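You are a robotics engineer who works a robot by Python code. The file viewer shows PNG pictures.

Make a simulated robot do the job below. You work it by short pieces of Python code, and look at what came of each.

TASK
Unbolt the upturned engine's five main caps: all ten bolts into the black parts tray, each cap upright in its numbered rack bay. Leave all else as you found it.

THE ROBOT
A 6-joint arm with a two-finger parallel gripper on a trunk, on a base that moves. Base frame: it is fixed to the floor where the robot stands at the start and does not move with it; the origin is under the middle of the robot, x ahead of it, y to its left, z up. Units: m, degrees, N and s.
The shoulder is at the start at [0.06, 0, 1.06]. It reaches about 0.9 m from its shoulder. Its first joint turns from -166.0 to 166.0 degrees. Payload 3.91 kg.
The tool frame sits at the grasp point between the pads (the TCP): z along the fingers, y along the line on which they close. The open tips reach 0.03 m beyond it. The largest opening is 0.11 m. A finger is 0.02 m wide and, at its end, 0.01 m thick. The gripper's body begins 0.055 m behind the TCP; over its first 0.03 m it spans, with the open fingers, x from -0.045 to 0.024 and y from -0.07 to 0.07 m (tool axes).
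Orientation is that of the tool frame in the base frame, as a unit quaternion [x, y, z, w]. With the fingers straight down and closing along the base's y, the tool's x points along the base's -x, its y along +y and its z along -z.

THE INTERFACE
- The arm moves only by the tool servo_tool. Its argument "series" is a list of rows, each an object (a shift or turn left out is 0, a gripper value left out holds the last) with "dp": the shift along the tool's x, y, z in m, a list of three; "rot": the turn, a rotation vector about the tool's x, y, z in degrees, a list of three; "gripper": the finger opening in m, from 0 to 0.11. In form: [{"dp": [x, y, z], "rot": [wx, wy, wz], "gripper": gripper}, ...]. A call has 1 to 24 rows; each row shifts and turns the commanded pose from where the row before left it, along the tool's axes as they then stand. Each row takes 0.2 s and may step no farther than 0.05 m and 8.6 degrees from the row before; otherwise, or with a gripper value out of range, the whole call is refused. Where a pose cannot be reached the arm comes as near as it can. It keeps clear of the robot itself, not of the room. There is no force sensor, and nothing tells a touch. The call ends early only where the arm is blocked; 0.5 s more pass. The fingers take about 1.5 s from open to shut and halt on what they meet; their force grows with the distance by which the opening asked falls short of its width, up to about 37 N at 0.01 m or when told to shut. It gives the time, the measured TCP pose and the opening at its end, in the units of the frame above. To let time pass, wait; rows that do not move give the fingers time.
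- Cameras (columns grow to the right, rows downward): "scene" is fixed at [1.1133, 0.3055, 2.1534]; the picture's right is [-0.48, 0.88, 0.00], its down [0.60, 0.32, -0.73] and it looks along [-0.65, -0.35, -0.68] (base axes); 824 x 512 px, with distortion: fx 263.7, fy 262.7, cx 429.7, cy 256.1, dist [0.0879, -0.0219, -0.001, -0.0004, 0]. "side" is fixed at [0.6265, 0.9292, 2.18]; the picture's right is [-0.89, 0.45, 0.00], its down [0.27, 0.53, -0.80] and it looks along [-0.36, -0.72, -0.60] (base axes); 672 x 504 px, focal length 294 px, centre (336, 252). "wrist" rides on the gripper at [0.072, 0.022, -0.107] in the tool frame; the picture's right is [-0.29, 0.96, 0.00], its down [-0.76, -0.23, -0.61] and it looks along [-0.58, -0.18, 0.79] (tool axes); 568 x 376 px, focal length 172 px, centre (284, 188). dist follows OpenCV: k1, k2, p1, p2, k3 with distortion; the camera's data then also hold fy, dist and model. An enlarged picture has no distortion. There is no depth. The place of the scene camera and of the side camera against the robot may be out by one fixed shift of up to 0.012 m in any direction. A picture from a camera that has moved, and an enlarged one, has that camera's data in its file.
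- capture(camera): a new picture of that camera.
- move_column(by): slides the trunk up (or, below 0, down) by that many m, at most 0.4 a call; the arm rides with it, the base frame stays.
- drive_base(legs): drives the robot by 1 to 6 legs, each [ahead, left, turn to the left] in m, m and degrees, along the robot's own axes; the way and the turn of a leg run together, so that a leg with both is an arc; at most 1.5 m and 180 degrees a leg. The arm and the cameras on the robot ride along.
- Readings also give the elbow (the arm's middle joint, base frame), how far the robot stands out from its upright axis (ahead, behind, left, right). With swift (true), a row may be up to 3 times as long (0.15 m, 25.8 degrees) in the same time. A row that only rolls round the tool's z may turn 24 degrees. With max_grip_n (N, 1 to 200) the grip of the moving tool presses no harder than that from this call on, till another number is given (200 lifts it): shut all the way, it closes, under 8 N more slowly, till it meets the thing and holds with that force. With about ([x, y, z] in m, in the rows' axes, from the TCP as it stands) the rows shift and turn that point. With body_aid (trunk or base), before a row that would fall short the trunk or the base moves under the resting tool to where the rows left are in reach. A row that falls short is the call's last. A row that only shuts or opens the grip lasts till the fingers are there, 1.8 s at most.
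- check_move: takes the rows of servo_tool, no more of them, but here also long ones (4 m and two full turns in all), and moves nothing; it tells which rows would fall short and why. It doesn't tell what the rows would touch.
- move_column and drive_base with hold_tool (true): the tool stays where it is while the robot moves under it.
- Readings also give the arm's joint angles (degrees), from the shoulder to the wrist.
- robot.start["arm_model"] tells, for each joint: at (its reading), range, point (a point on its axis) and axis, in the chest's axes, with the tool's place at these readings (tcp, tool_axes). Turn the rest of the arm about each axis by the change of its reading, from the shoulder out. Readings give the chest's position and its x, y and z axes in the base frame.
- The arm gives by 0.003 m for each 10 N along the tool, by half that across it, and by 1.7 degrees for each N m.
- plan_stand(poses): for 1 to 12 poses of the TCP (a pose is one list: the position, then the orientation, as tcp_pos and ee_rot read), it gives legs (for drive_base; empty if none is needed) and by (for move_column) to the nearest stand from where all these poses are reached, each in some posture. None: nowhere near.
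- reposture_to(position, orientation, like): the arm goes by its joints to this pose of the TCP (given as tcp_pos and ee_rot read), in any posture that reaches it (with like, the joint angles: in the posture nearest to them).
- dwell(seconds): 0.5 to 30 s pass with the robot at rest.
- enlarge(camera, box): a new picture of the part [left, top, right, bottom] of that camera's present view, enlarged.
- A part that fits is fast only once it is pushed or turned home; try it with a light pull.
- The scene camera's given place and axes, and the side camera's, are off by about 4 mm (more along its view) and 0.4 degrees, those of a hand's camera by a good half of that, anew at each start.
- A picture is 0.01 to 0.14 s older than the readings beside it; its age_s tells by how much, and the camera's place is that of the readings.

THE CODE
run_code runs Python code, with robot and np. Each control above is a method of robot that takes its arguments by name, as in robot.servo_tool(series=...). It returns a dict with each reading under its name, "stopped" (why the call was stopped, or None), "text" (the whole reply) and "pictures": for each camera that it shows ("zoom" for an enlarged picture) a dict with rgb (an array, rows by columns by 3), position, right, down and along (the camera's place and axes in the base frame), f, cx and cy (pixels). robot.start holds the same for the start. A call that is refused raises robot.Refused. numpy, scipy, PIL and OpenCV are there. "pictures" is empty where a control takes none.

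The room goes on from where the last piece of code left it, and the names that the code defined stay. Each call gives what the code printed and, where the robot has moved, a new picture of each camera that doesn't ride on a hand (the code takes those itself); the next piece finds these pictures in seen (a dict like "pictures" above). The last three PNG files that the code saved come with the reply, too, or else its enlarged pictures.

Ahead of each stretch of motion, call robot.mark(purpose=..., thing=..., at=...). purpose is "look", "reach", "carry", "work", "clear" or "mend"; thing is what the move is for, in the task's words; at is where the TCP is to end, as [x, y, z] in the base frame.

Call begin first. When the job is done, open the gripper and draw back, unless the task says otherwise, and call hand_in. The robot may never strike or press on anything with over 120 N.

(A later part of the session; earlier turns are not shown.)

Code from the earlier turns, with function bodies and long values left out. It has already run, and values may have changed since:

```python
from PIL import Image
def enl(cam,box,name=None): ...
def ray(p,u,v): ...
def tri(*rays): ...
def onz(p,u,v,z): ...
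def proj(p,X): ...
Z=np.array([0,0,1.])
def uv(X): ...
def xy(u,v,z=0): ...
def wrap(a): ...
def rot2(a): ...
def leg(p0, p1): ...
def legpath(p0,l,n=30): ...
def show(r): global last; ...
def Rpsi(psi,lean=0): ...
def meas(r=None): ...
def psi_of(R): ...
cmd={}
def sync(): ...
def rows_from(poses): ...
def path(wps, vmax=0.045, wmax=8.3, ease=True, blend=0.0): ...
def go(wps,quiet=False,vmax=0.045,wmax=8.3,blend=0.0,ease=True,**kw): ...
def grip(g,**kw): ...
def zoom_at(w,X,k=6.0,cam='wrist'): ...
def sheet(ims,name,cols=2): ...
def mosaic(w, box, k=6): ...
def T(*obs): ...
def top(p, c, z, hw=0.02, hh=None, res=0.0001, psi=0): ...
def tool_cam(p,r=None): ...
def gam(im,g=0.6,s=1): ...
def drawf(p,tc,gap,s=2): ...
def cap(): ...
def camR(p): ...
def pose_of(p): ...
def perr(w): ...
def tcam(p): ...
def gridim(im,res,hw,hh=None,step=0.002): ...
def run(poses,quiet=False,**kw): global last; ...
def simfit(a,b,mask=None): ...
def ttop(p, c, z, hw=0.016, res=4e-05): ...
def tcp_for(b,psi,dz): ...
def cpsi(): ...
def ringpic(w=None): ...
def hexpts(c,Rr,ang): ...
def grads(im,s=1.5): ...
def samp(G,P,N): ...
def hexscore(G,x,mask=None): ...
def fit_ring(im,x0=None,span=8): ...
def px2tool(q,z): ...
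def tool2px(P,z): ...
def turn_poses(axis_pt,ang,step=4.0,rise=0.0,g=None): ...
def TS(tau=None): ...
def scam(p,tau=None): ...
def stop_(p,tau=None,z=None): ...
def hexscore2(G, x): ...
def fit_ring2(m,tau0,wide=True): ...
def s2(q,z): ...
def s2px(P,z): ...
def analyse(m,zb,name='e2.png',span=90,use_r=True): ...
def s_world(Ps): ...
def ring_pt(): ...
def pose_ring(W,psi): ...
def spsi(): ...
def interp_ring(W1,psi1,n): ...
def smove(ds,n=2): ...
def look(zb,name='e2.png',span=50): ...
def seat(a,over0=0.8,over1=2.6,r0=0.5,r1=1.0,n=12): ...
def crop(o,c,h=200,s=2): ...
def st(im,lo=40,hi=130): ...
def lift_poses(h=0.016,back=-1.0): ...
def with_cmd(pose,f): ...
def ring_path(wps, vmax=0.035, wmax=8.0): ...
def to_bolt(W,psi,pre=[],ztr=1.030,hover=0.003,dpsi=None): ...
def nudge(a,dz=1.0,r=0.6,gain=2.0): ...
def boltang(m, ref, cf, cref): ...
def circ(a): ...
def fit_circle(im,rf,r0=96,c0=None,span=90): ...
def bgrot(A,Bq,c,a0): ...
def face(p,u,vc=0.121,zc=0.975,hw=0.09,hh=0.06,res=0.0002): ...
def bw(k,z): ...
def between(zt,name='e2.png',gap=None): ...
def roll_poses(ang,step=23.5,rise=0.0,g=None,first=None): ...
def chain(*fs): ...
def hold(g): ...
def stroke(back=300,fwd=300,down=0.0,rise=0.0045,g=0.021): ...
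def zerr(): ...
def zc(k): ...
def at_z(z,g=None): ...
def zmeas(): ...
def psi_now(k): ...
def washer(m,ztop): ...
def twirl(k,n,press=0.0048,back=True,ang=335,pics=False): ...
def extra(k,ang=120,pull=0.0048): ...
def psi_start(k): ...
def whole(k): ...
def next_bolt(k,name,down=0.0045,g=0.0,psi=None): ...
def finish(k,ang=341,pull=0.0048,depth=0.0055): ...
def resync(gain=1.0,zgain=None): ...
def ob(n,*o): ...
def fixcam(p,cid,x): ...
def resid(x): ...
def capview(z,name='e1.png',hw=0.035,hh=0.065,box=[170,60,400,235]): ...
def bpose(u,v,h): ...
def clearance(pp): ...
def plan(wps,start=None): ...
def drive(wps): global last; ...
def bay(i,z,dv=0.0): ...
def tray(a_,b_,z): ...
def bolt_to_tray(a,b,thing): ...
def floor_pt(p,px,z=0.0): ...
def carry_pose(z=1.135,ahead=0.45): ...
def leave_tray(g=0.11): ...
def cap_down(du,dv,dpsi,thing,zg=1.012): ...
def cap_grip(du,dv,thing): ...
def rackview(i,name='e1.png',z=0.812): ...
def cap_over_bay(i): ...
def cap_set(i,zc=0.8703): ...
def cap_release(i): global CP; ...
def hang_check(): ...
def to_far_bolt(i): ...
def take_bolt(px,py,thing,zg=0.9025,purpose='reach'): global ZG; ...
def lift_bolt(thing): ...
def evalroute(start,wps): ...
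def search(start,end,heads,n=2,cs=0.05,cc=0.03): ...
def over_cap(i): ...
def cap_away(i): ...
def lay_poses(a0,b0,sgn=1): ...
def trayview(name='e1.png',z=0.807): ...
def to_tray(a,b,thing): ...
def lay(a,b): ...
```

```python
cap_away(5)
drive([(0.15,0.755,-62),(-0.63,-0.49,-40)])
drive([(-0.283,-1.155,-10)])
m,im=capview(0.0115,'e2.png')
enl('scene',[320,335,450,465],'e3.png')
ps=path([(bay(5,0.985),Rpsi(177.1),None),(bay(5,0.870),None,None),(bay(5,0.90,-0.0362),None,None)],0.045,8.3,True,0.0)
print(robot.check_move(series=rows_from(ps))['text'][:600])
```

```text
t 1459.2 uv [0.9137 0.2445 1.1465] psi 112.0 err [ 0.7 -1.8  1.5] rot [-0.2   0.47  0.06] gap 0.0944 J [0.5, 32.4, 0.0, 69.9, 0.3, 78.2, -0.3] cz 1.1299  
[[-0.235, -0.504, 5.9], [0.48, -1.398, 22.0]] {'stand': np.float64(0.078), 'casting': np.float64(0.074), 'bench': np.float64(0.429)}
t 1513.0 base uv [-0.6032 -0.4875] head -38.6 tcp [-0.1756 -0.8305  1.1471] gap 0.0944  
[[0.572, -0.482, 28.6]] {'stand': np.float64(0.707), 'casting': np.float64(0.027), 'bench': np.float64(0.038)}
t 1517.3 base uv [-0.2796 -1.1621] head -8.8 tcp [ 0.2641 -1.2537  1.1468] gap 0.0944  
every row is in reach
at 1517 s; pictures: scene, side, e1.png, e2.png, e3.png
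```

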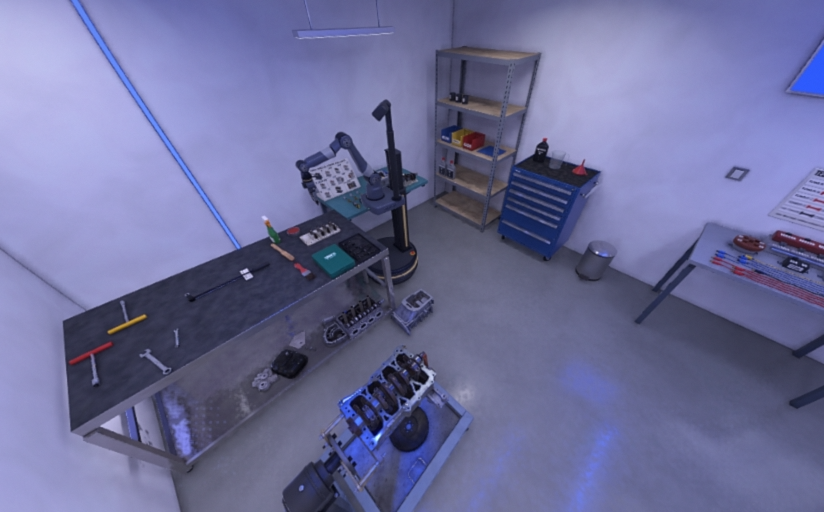

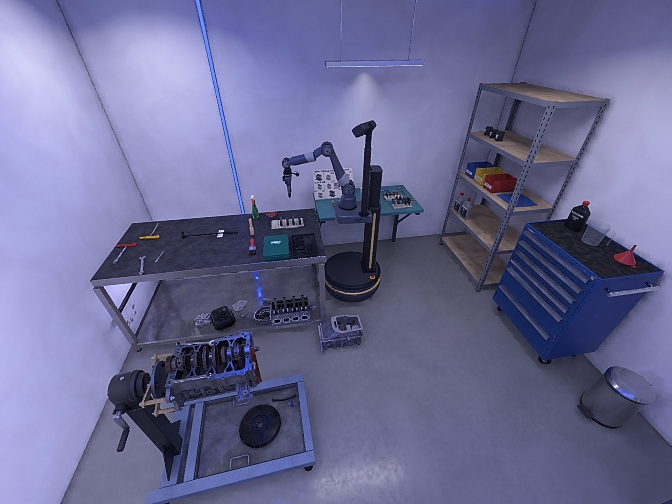

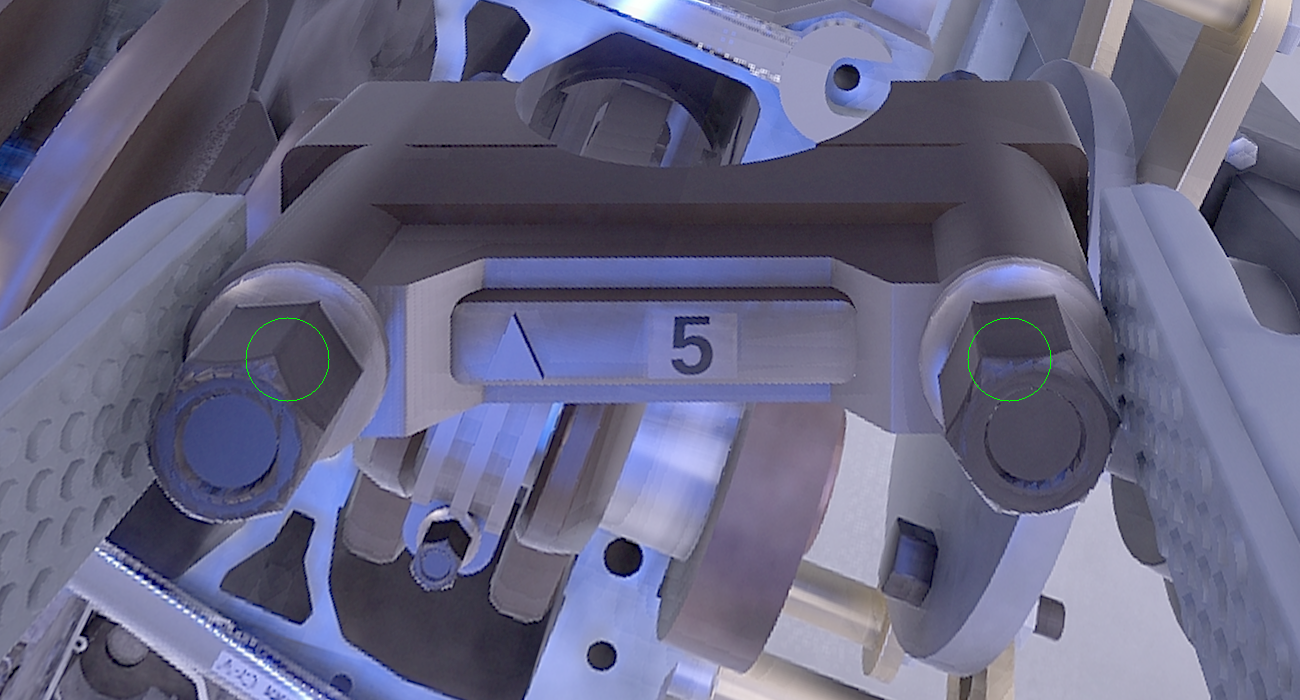

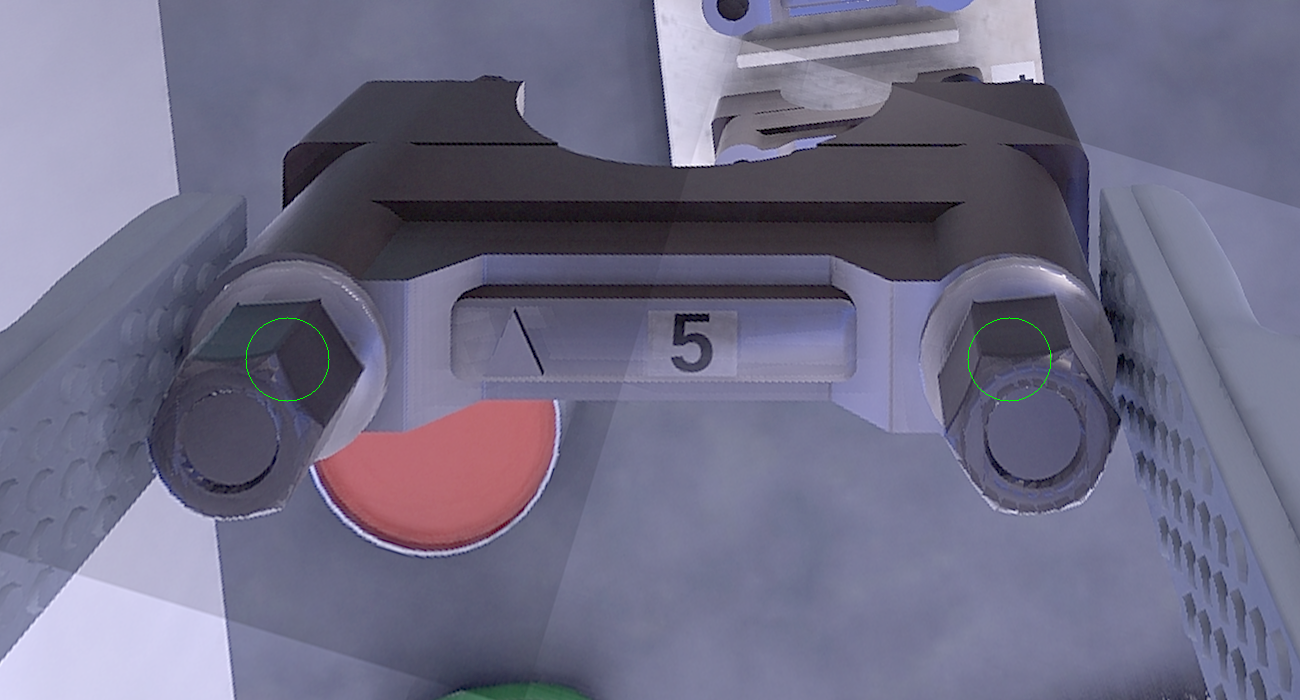

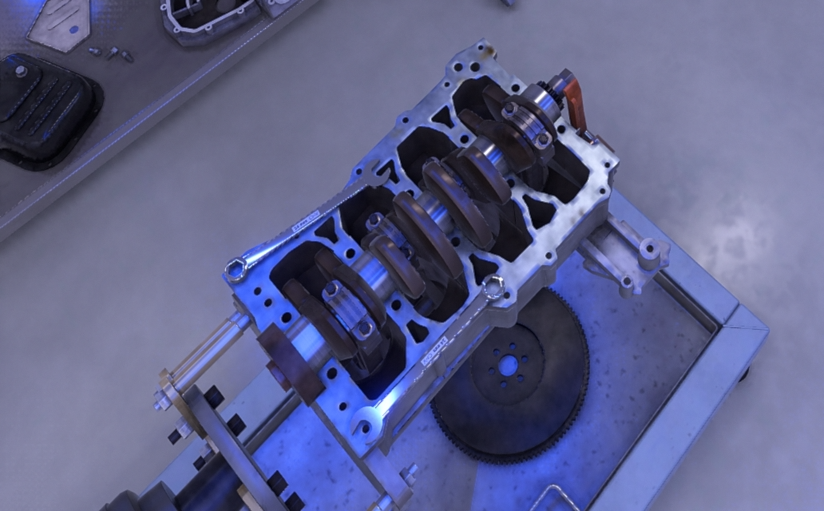

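```python
bb=floor_pt(seen['scene'],(276,239),0.80);print(bb,floor_pt(seen['side'],(256,218),0.80))
assert np.hypot(*(bb[:2]-uv(bay(5,0))[:2]))>0.16
cap_over_bay(5)
```

```text
[ 0.6107 -1.4865  0.8   ] [ 0.5704 -1.4326  0.8   ]
t 1519.8 uv [ 0.4166 -1.2521  0.915 ] psi 177.2 err [-2.4  2.6 -3. ] rot [-0.4   0.41 -0.06] gap 0.0944 J [-2.0, 72.5, 0.0, 37.9, 0.4, 69.9, -4.3] cz 1.1299
at 1520 s; pictures: scene, side, e1.png, e2.png
```

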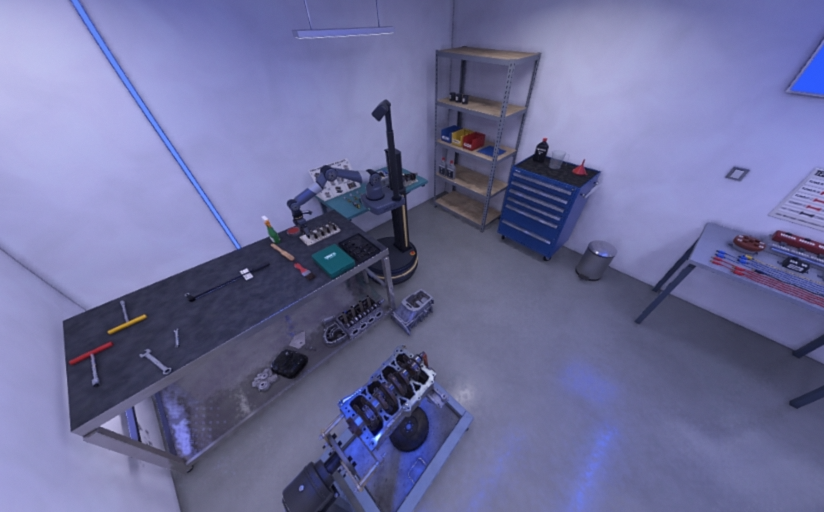

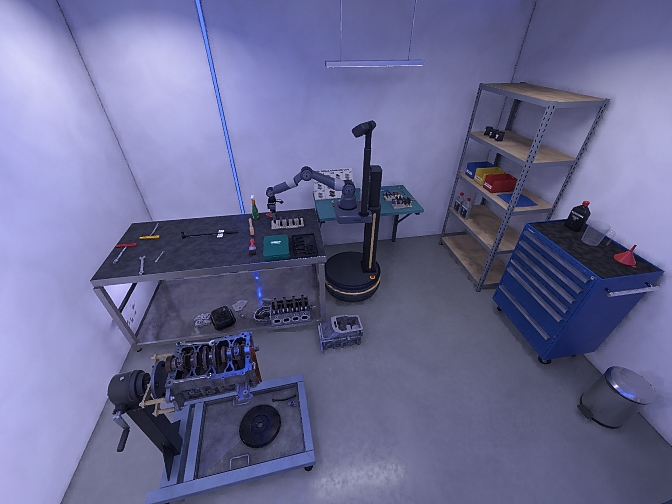

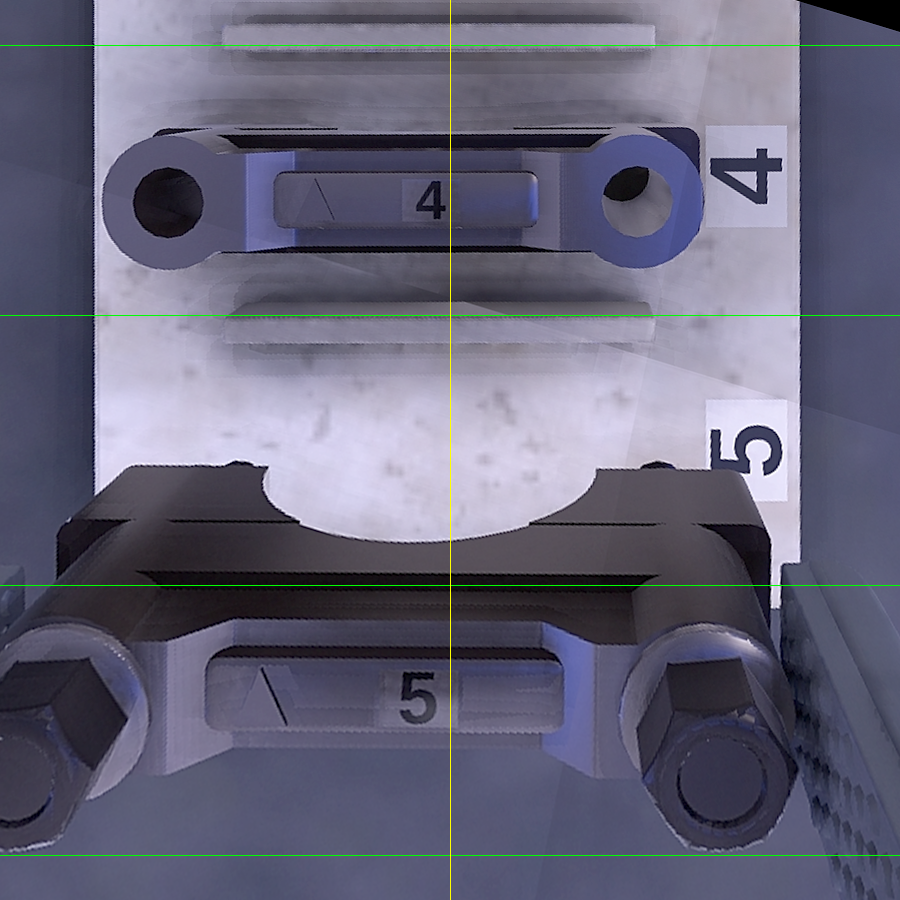

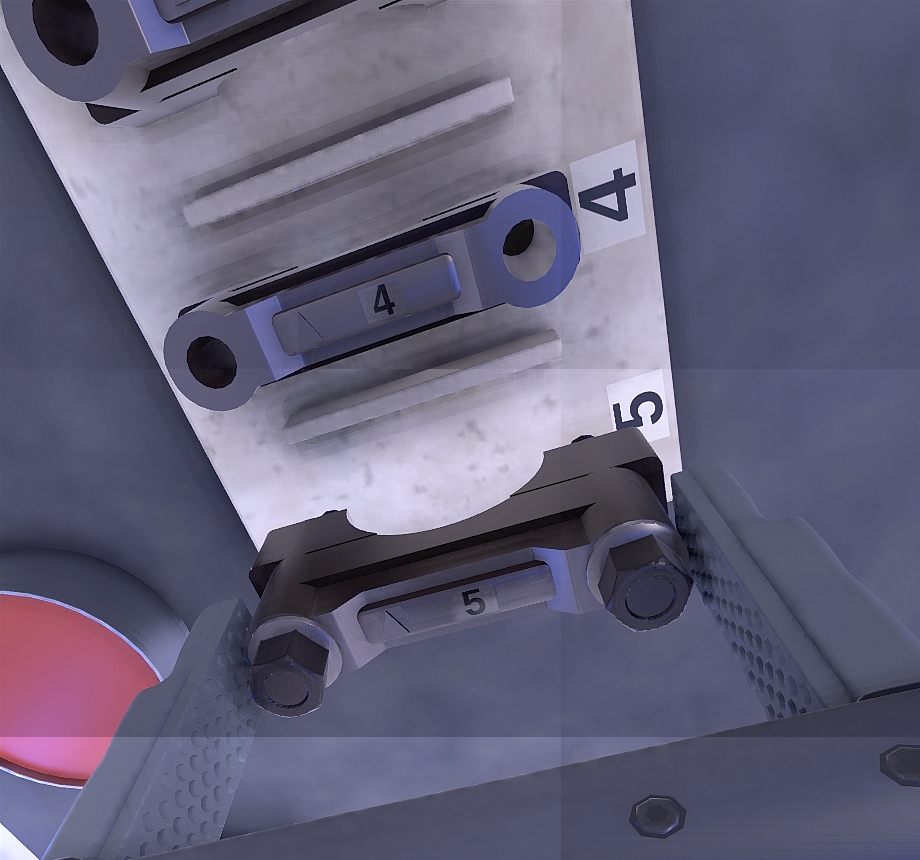

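```python
cap_set(5,0.8704)
```

```text
t 1521.8 uv [ 0.4188 -1.2543  0.8733] psi 177.2 err [-0.3  0.5  2.9] rot [-0.39  0.52 -0.06] gap 0.0944 J [-1.8, 77.3, 0.0, 35.8, 0.4, 67.3, -4.6] cz 1.1299  
z 0.8730565095398032
at 1522 s; pictures: scene, side, e1.png, e2.png
```

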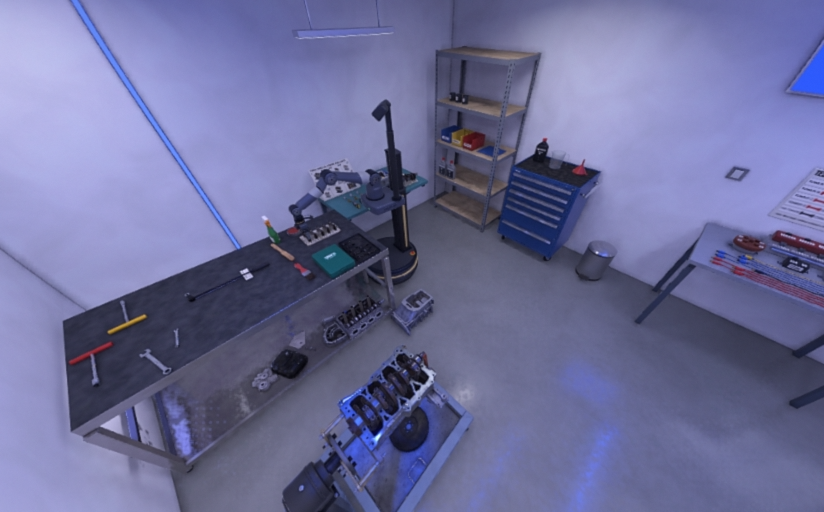

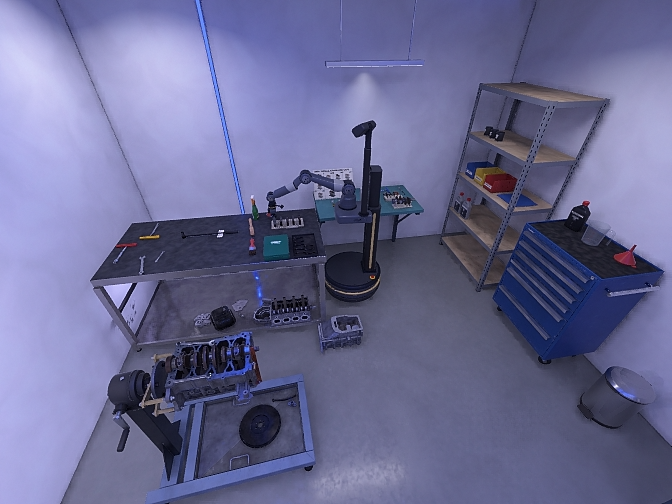

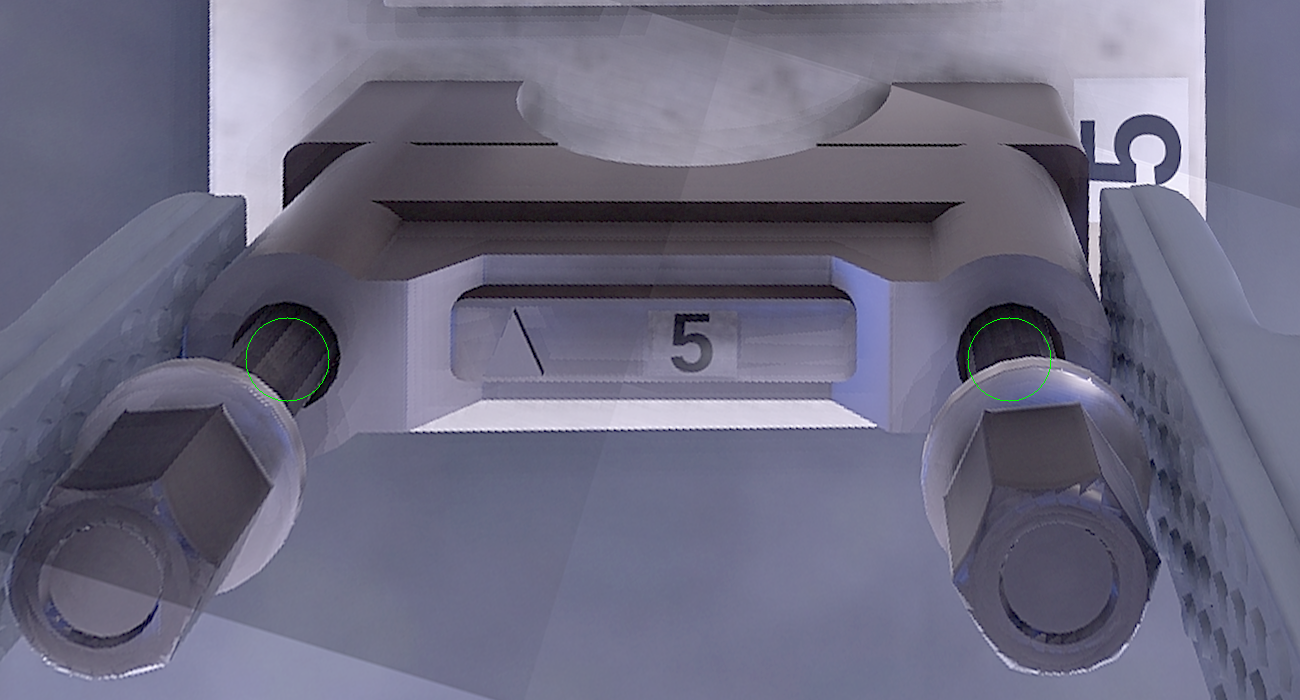

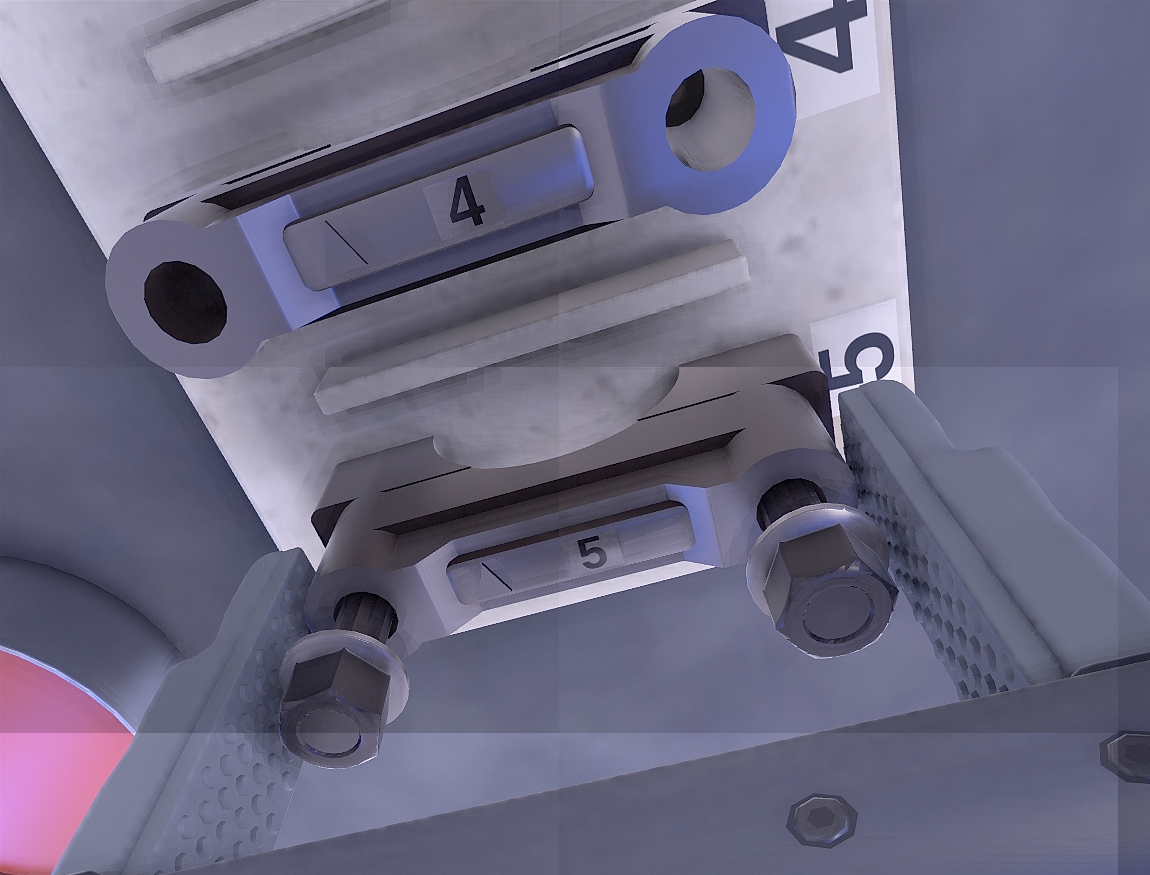

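```python
run([(cmd['p']-0.0018*Z,cmd['R'],None)]);print(zmeas())
m,im=capview(0.0115,'e1.png')
```

```text
t 1522.3 uv [ 0.4185 -1.2564  0.872 ] psi 177.2 err [-0.6 -1.7  3.4] rot [-0.27  0.5  -0.06] gap 0.0944 J [-1.8, 77.5, 0.0, 35.7, 0.3, 67.3, -4.5] cz 1.1299  
0.8716960013451198
at 1522 s; pictures: scene, side, e1.png
```

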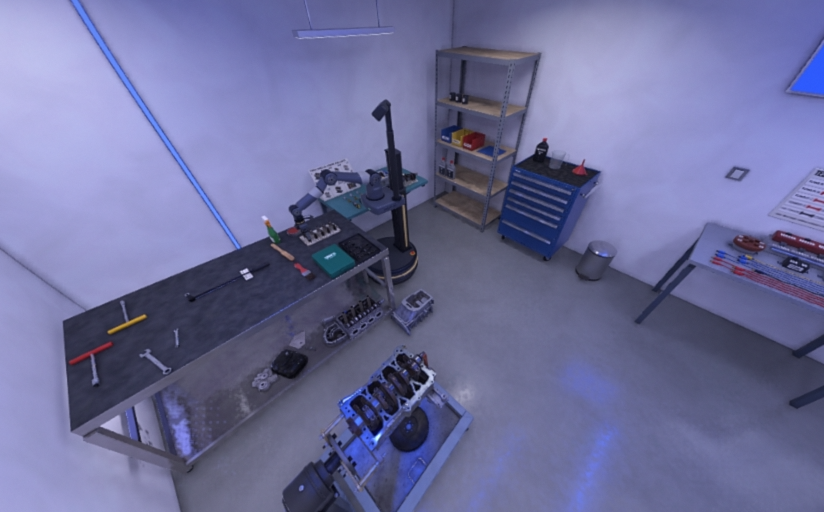

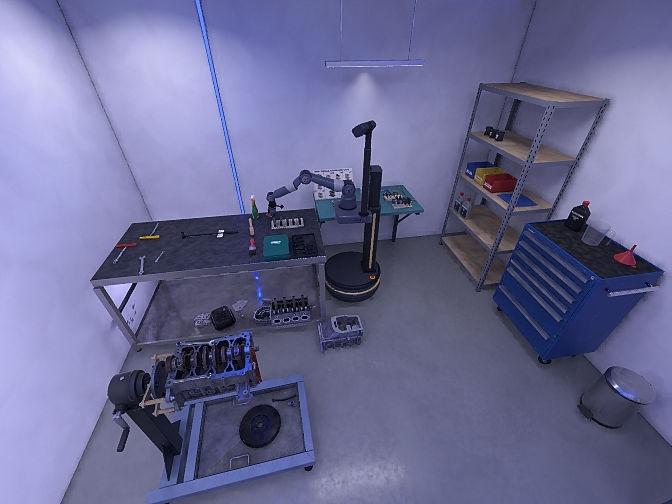

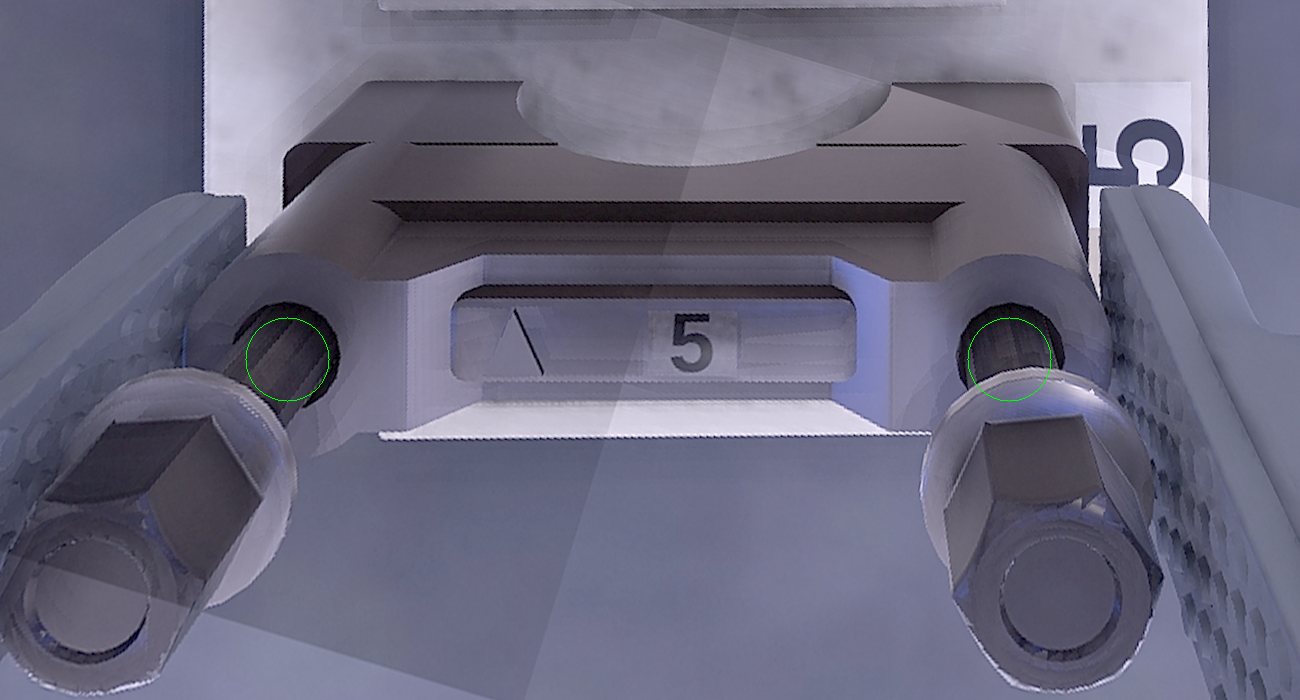

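```python
cap_release(5)
enl('scene',[295,200,385,270],'e3.png')
```

```text
[ 0.4186 -1.2558  0.8717]
t 1525.2 uv [ 0.4219 -1.2187  0.9333] psi 177.1 err [ 1.  -0.1  1.3] rot [-0.37  0.63  0.05] gap 0.0339 J [-5.0, 71.6, 0.0, 36.5, 0.4, 72.4, -1.2] cz 1.1299
at 1525 s; pictures: scene, side, e1.png, e3.png
```

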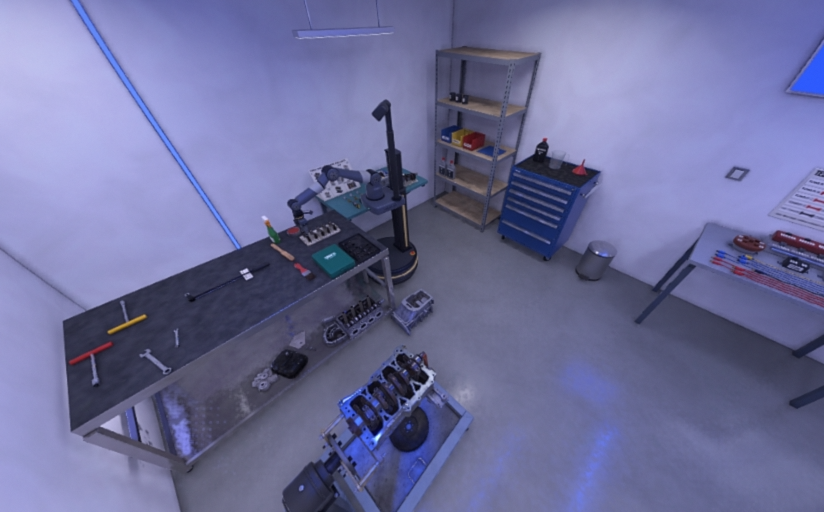

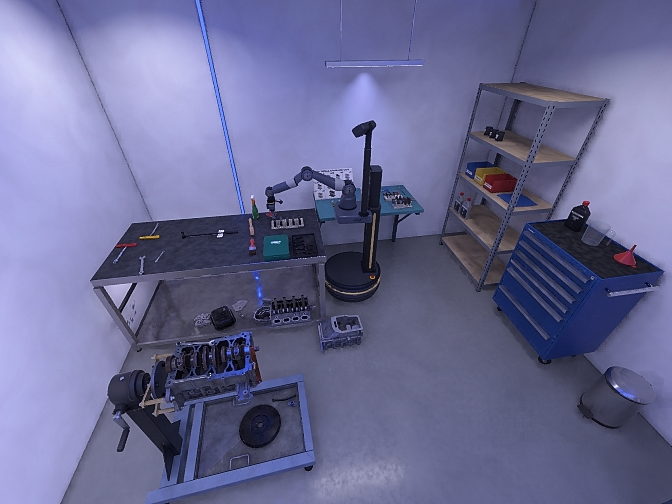

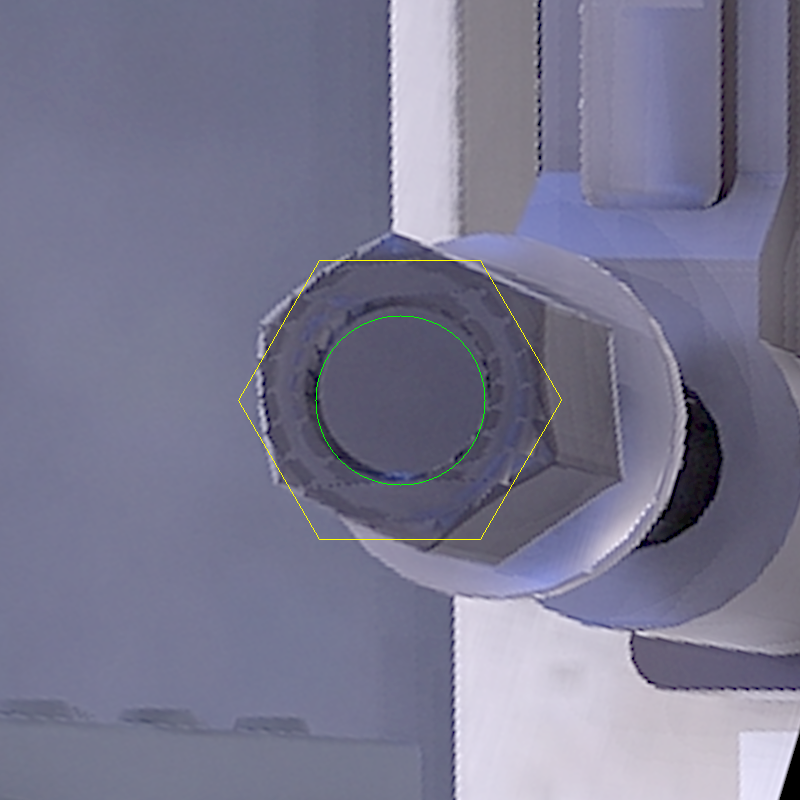

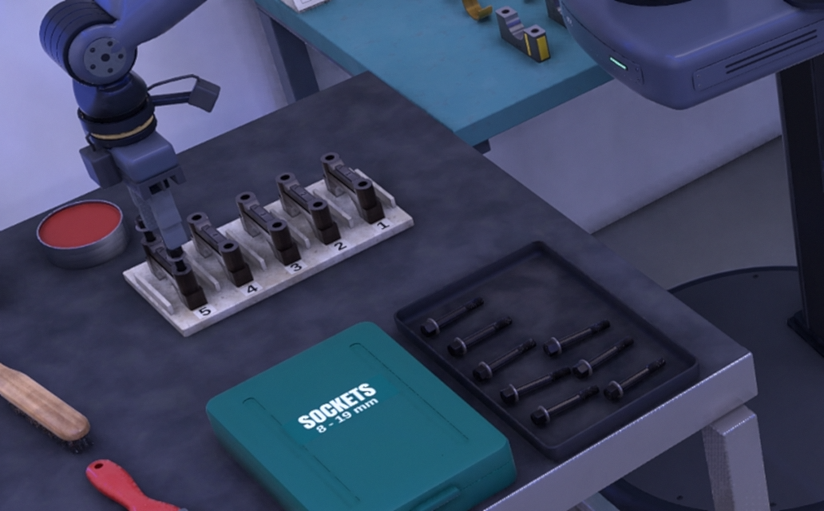

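```python
def hang_check():
    w=cap();m=mosaic(w,[200,90,370,240],5);Image.fromarray(gam(m['rgb'],0.5)).save('e2.png')
    enl('scene',[295,200,385,270],'e3.png')
take_bolt(401,389,'first bolt of cap 5',zg=0.903);lift_bolt('first bolt of cap 5');hang_check()
```

```text
t 1527.6 uv [ 0.4198 -1.2197  0.9048] psi 177.0 err [-1.4 -0.2  1.8] rot [-0.47  0.76  0.07] gap 0.0185 J [-4.9, 73.8, 0.0, 37.3, 0.5, 69.6, -1.4] cz 1.1299  
ZG 0.9049492127644182
t 1530.0 uv [ 0.4208 -1.2198  0.9669] psi 177.0 err [-0.3 -0.4 -1.1] rot [-0.36  0.75  0.07] gap 0.0185 J [-4.9, 68.9, 0.0, 35.9, 0.5, 75.9, -1.3] cz 1.1299
at 1530 s; pictures: scene, side, e1.png, e2.png, e3.png
```

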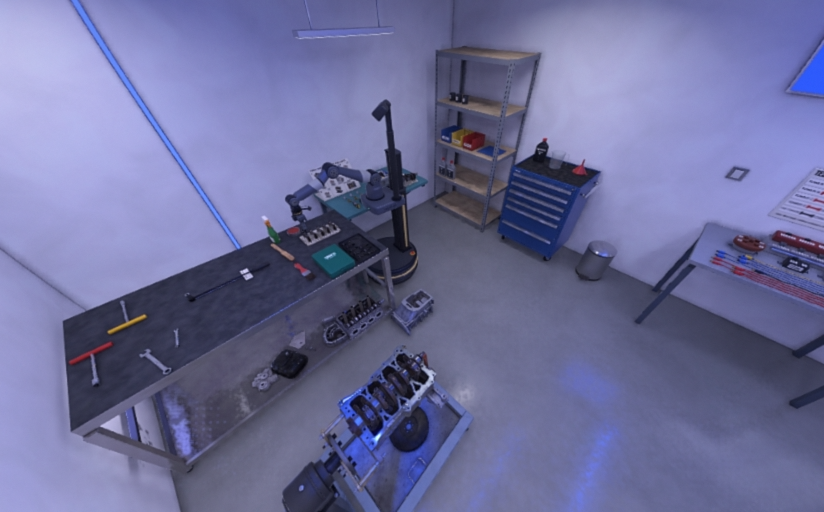

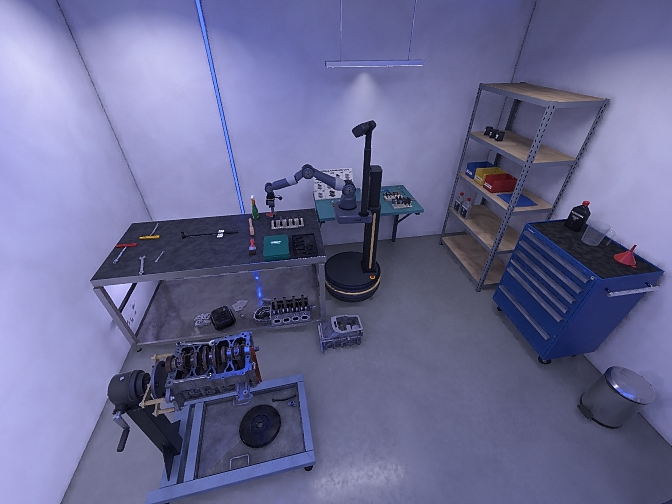

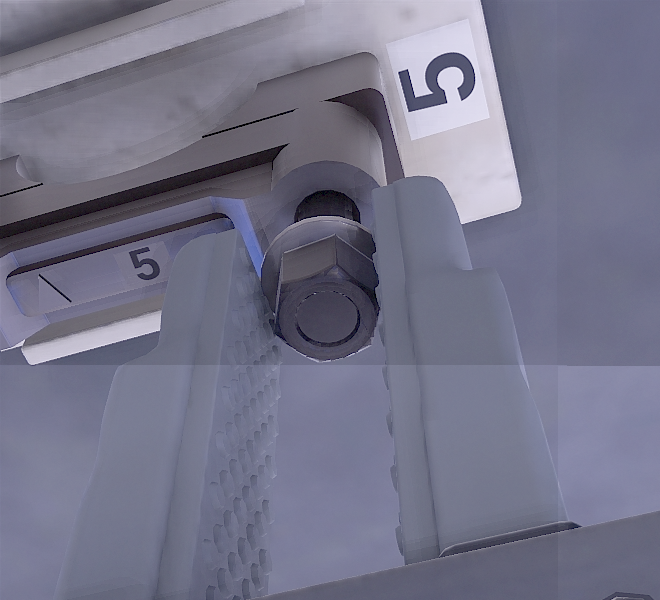

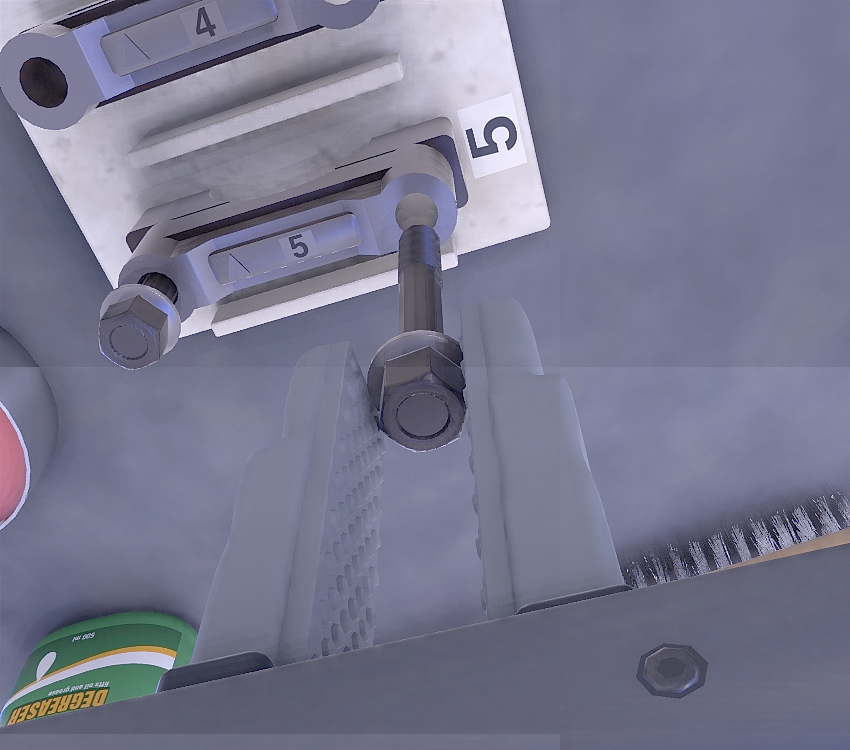

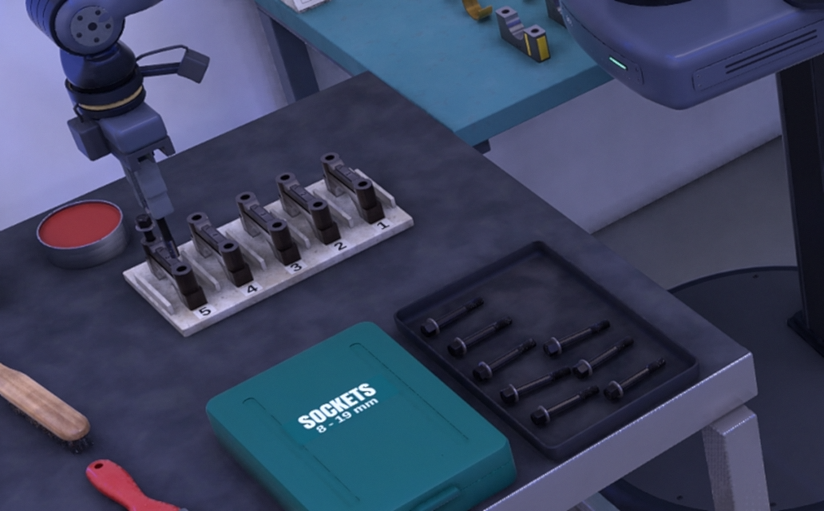

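```python
to_tray(-0.079,-0.04,'first bolt of cap 5');lay(-0.079,-0.04)
```

```text
t 1533.0 uv [ 0.1276 -0.9142  0.9186] psi 177.0 err [-2.5 -2.4  6.6] rot [-0.35  0.75 -0.03] gap 0.0185 J [-45.3, 46.5, 0.0, 93.8, 1.3, 39.9, 38.2] cz 1.1289  
[-2.7 -2.9  6.3]
t 1535.3 uv [ 0.1994 -0.9117  0.8413] psi 176.9 err [-0.9  3.8  3.4] rot [-0.47  0.76  0.08] gap 0.0185 J [-40.6, 62.1, 0.0, 78.8, 1.4, 39.3, 33.4] cz 1.1291
at 1535 s; pictures: scene, side, e2.png
```

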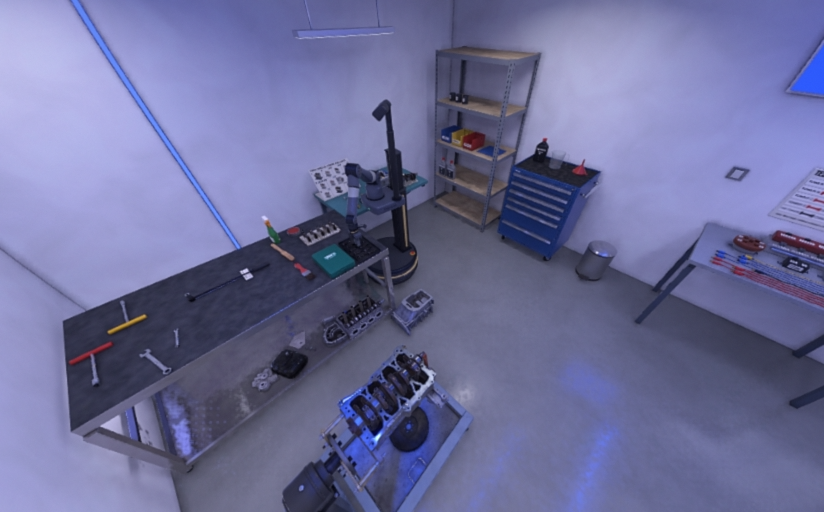

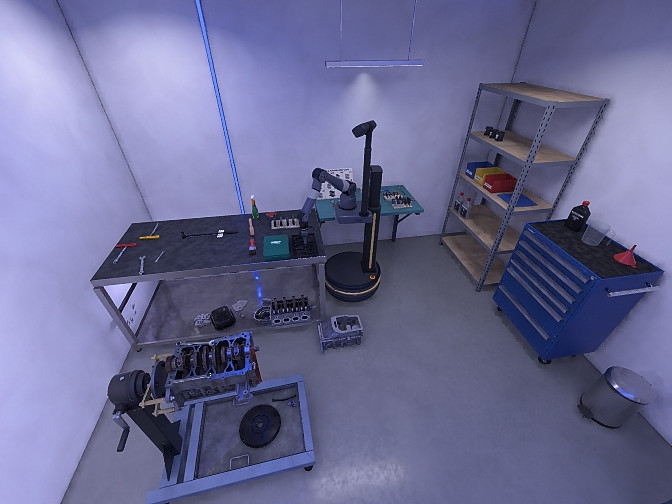

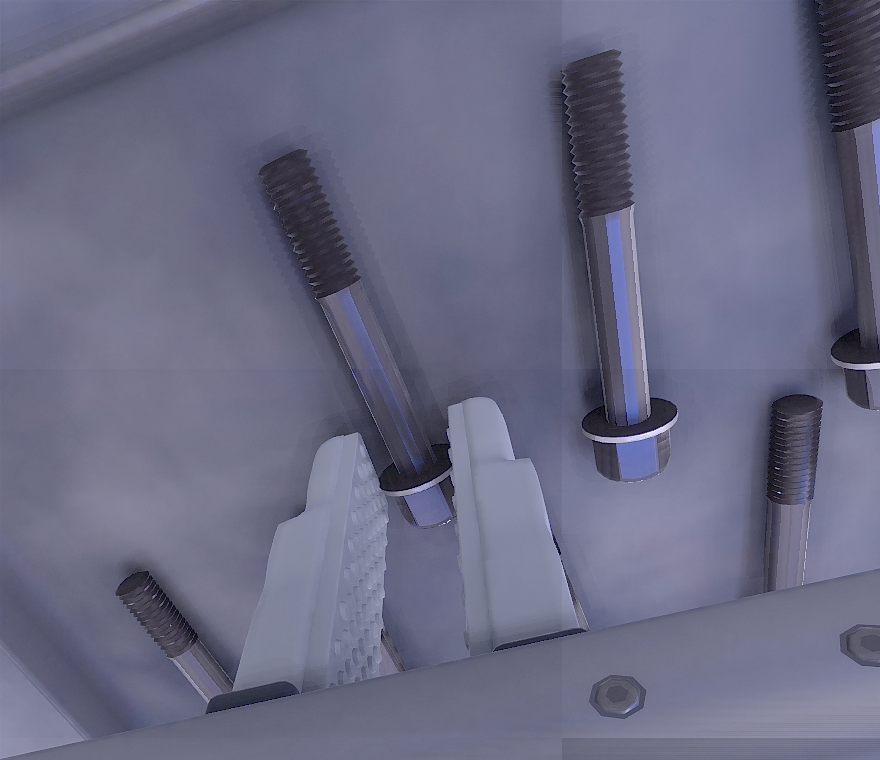

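```python
run([(cmd['p']-0.003*Z,cmd['R'],None)],quiet=True)
resync(1.0)
to_far_bolt(5)
enl('scene',[295,200,385,270],'e3.png')
```

```text
t 1540.2 uv [ 0.4199 -1.2937  0.9236] psi 177.2 err [ 3.2 -1.7 -8.4] rot [-0.37  0.63 -0.06] gap 0.0341 J [1.6, 74.1, 0.0, 33.4, 0.3, 73.2, -7.9] cz 1.1296
at 1540 s; pictures: scene, side, e1.png, e3.png
```

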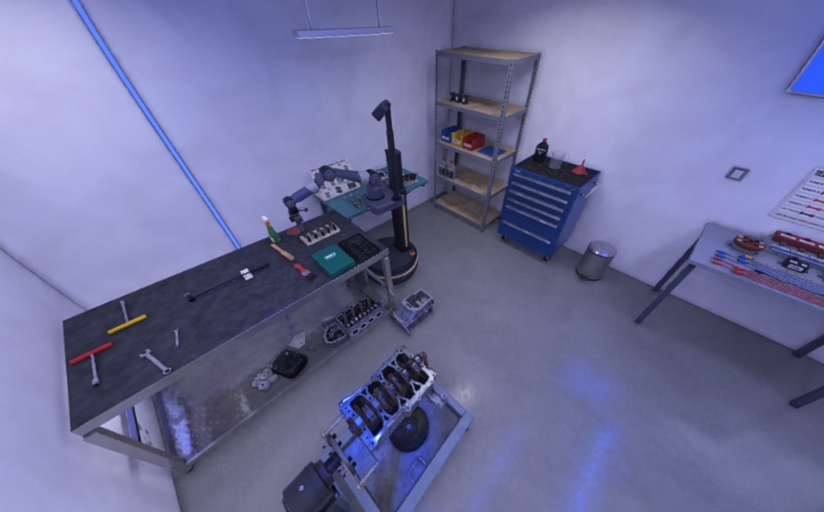

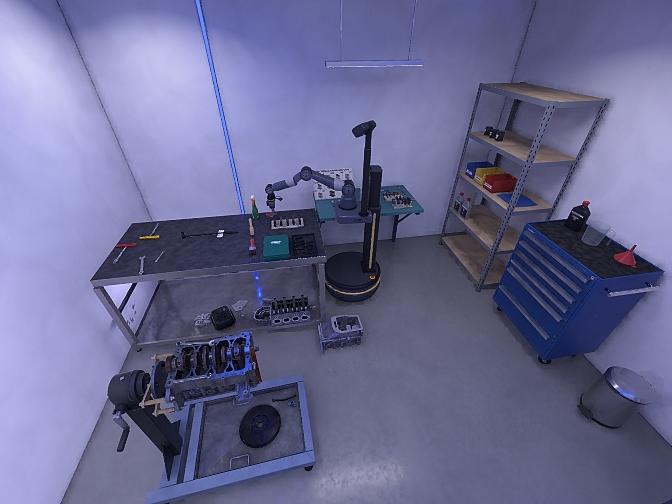

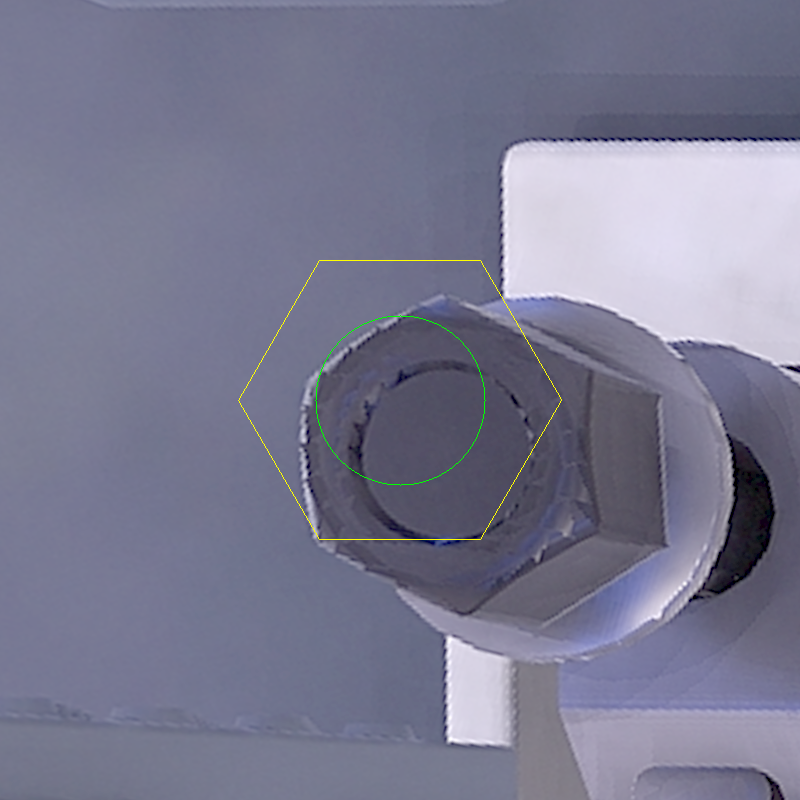

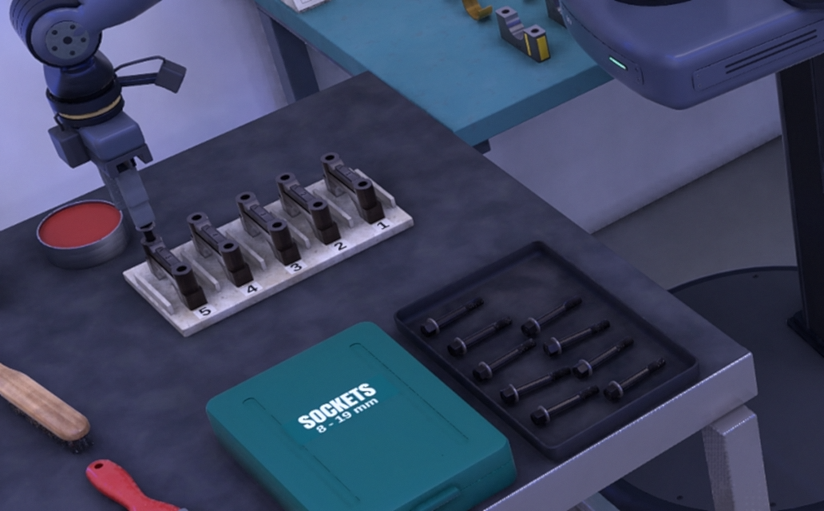

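```python
take_bolt(446,454,'second bolt of cap 5',zg=0.9025);lift_bolt('second bolt of cap 5');hang_check()
```

```text
t 1542.1 uv [ 0.4152 -1.2926  0.9021] psi 177.0 err [-1.3 -1.7 -0.4] rot [-0.27  0.5   0.05] gap 0.0181 J [1.5, 74.9, 0.0, 35.5, 0.3, 70.1, -7.8] cz 1.1296  
ZG 0.9017732997368273
t 1544.6 uv [ 0.4149 -1.2922  0.9677] psi 177.0 err [-1.6 -1.2 -0.3] rot [-0.27  0.5   0.05] gap 0.0181 J [1.4, 69.0, 0.0, 35.6, 0.3, 75.8, -7.7] cz 1.1296
at 1545 s; pictures: scene, side, e1.png, e2.png, e3.png
```

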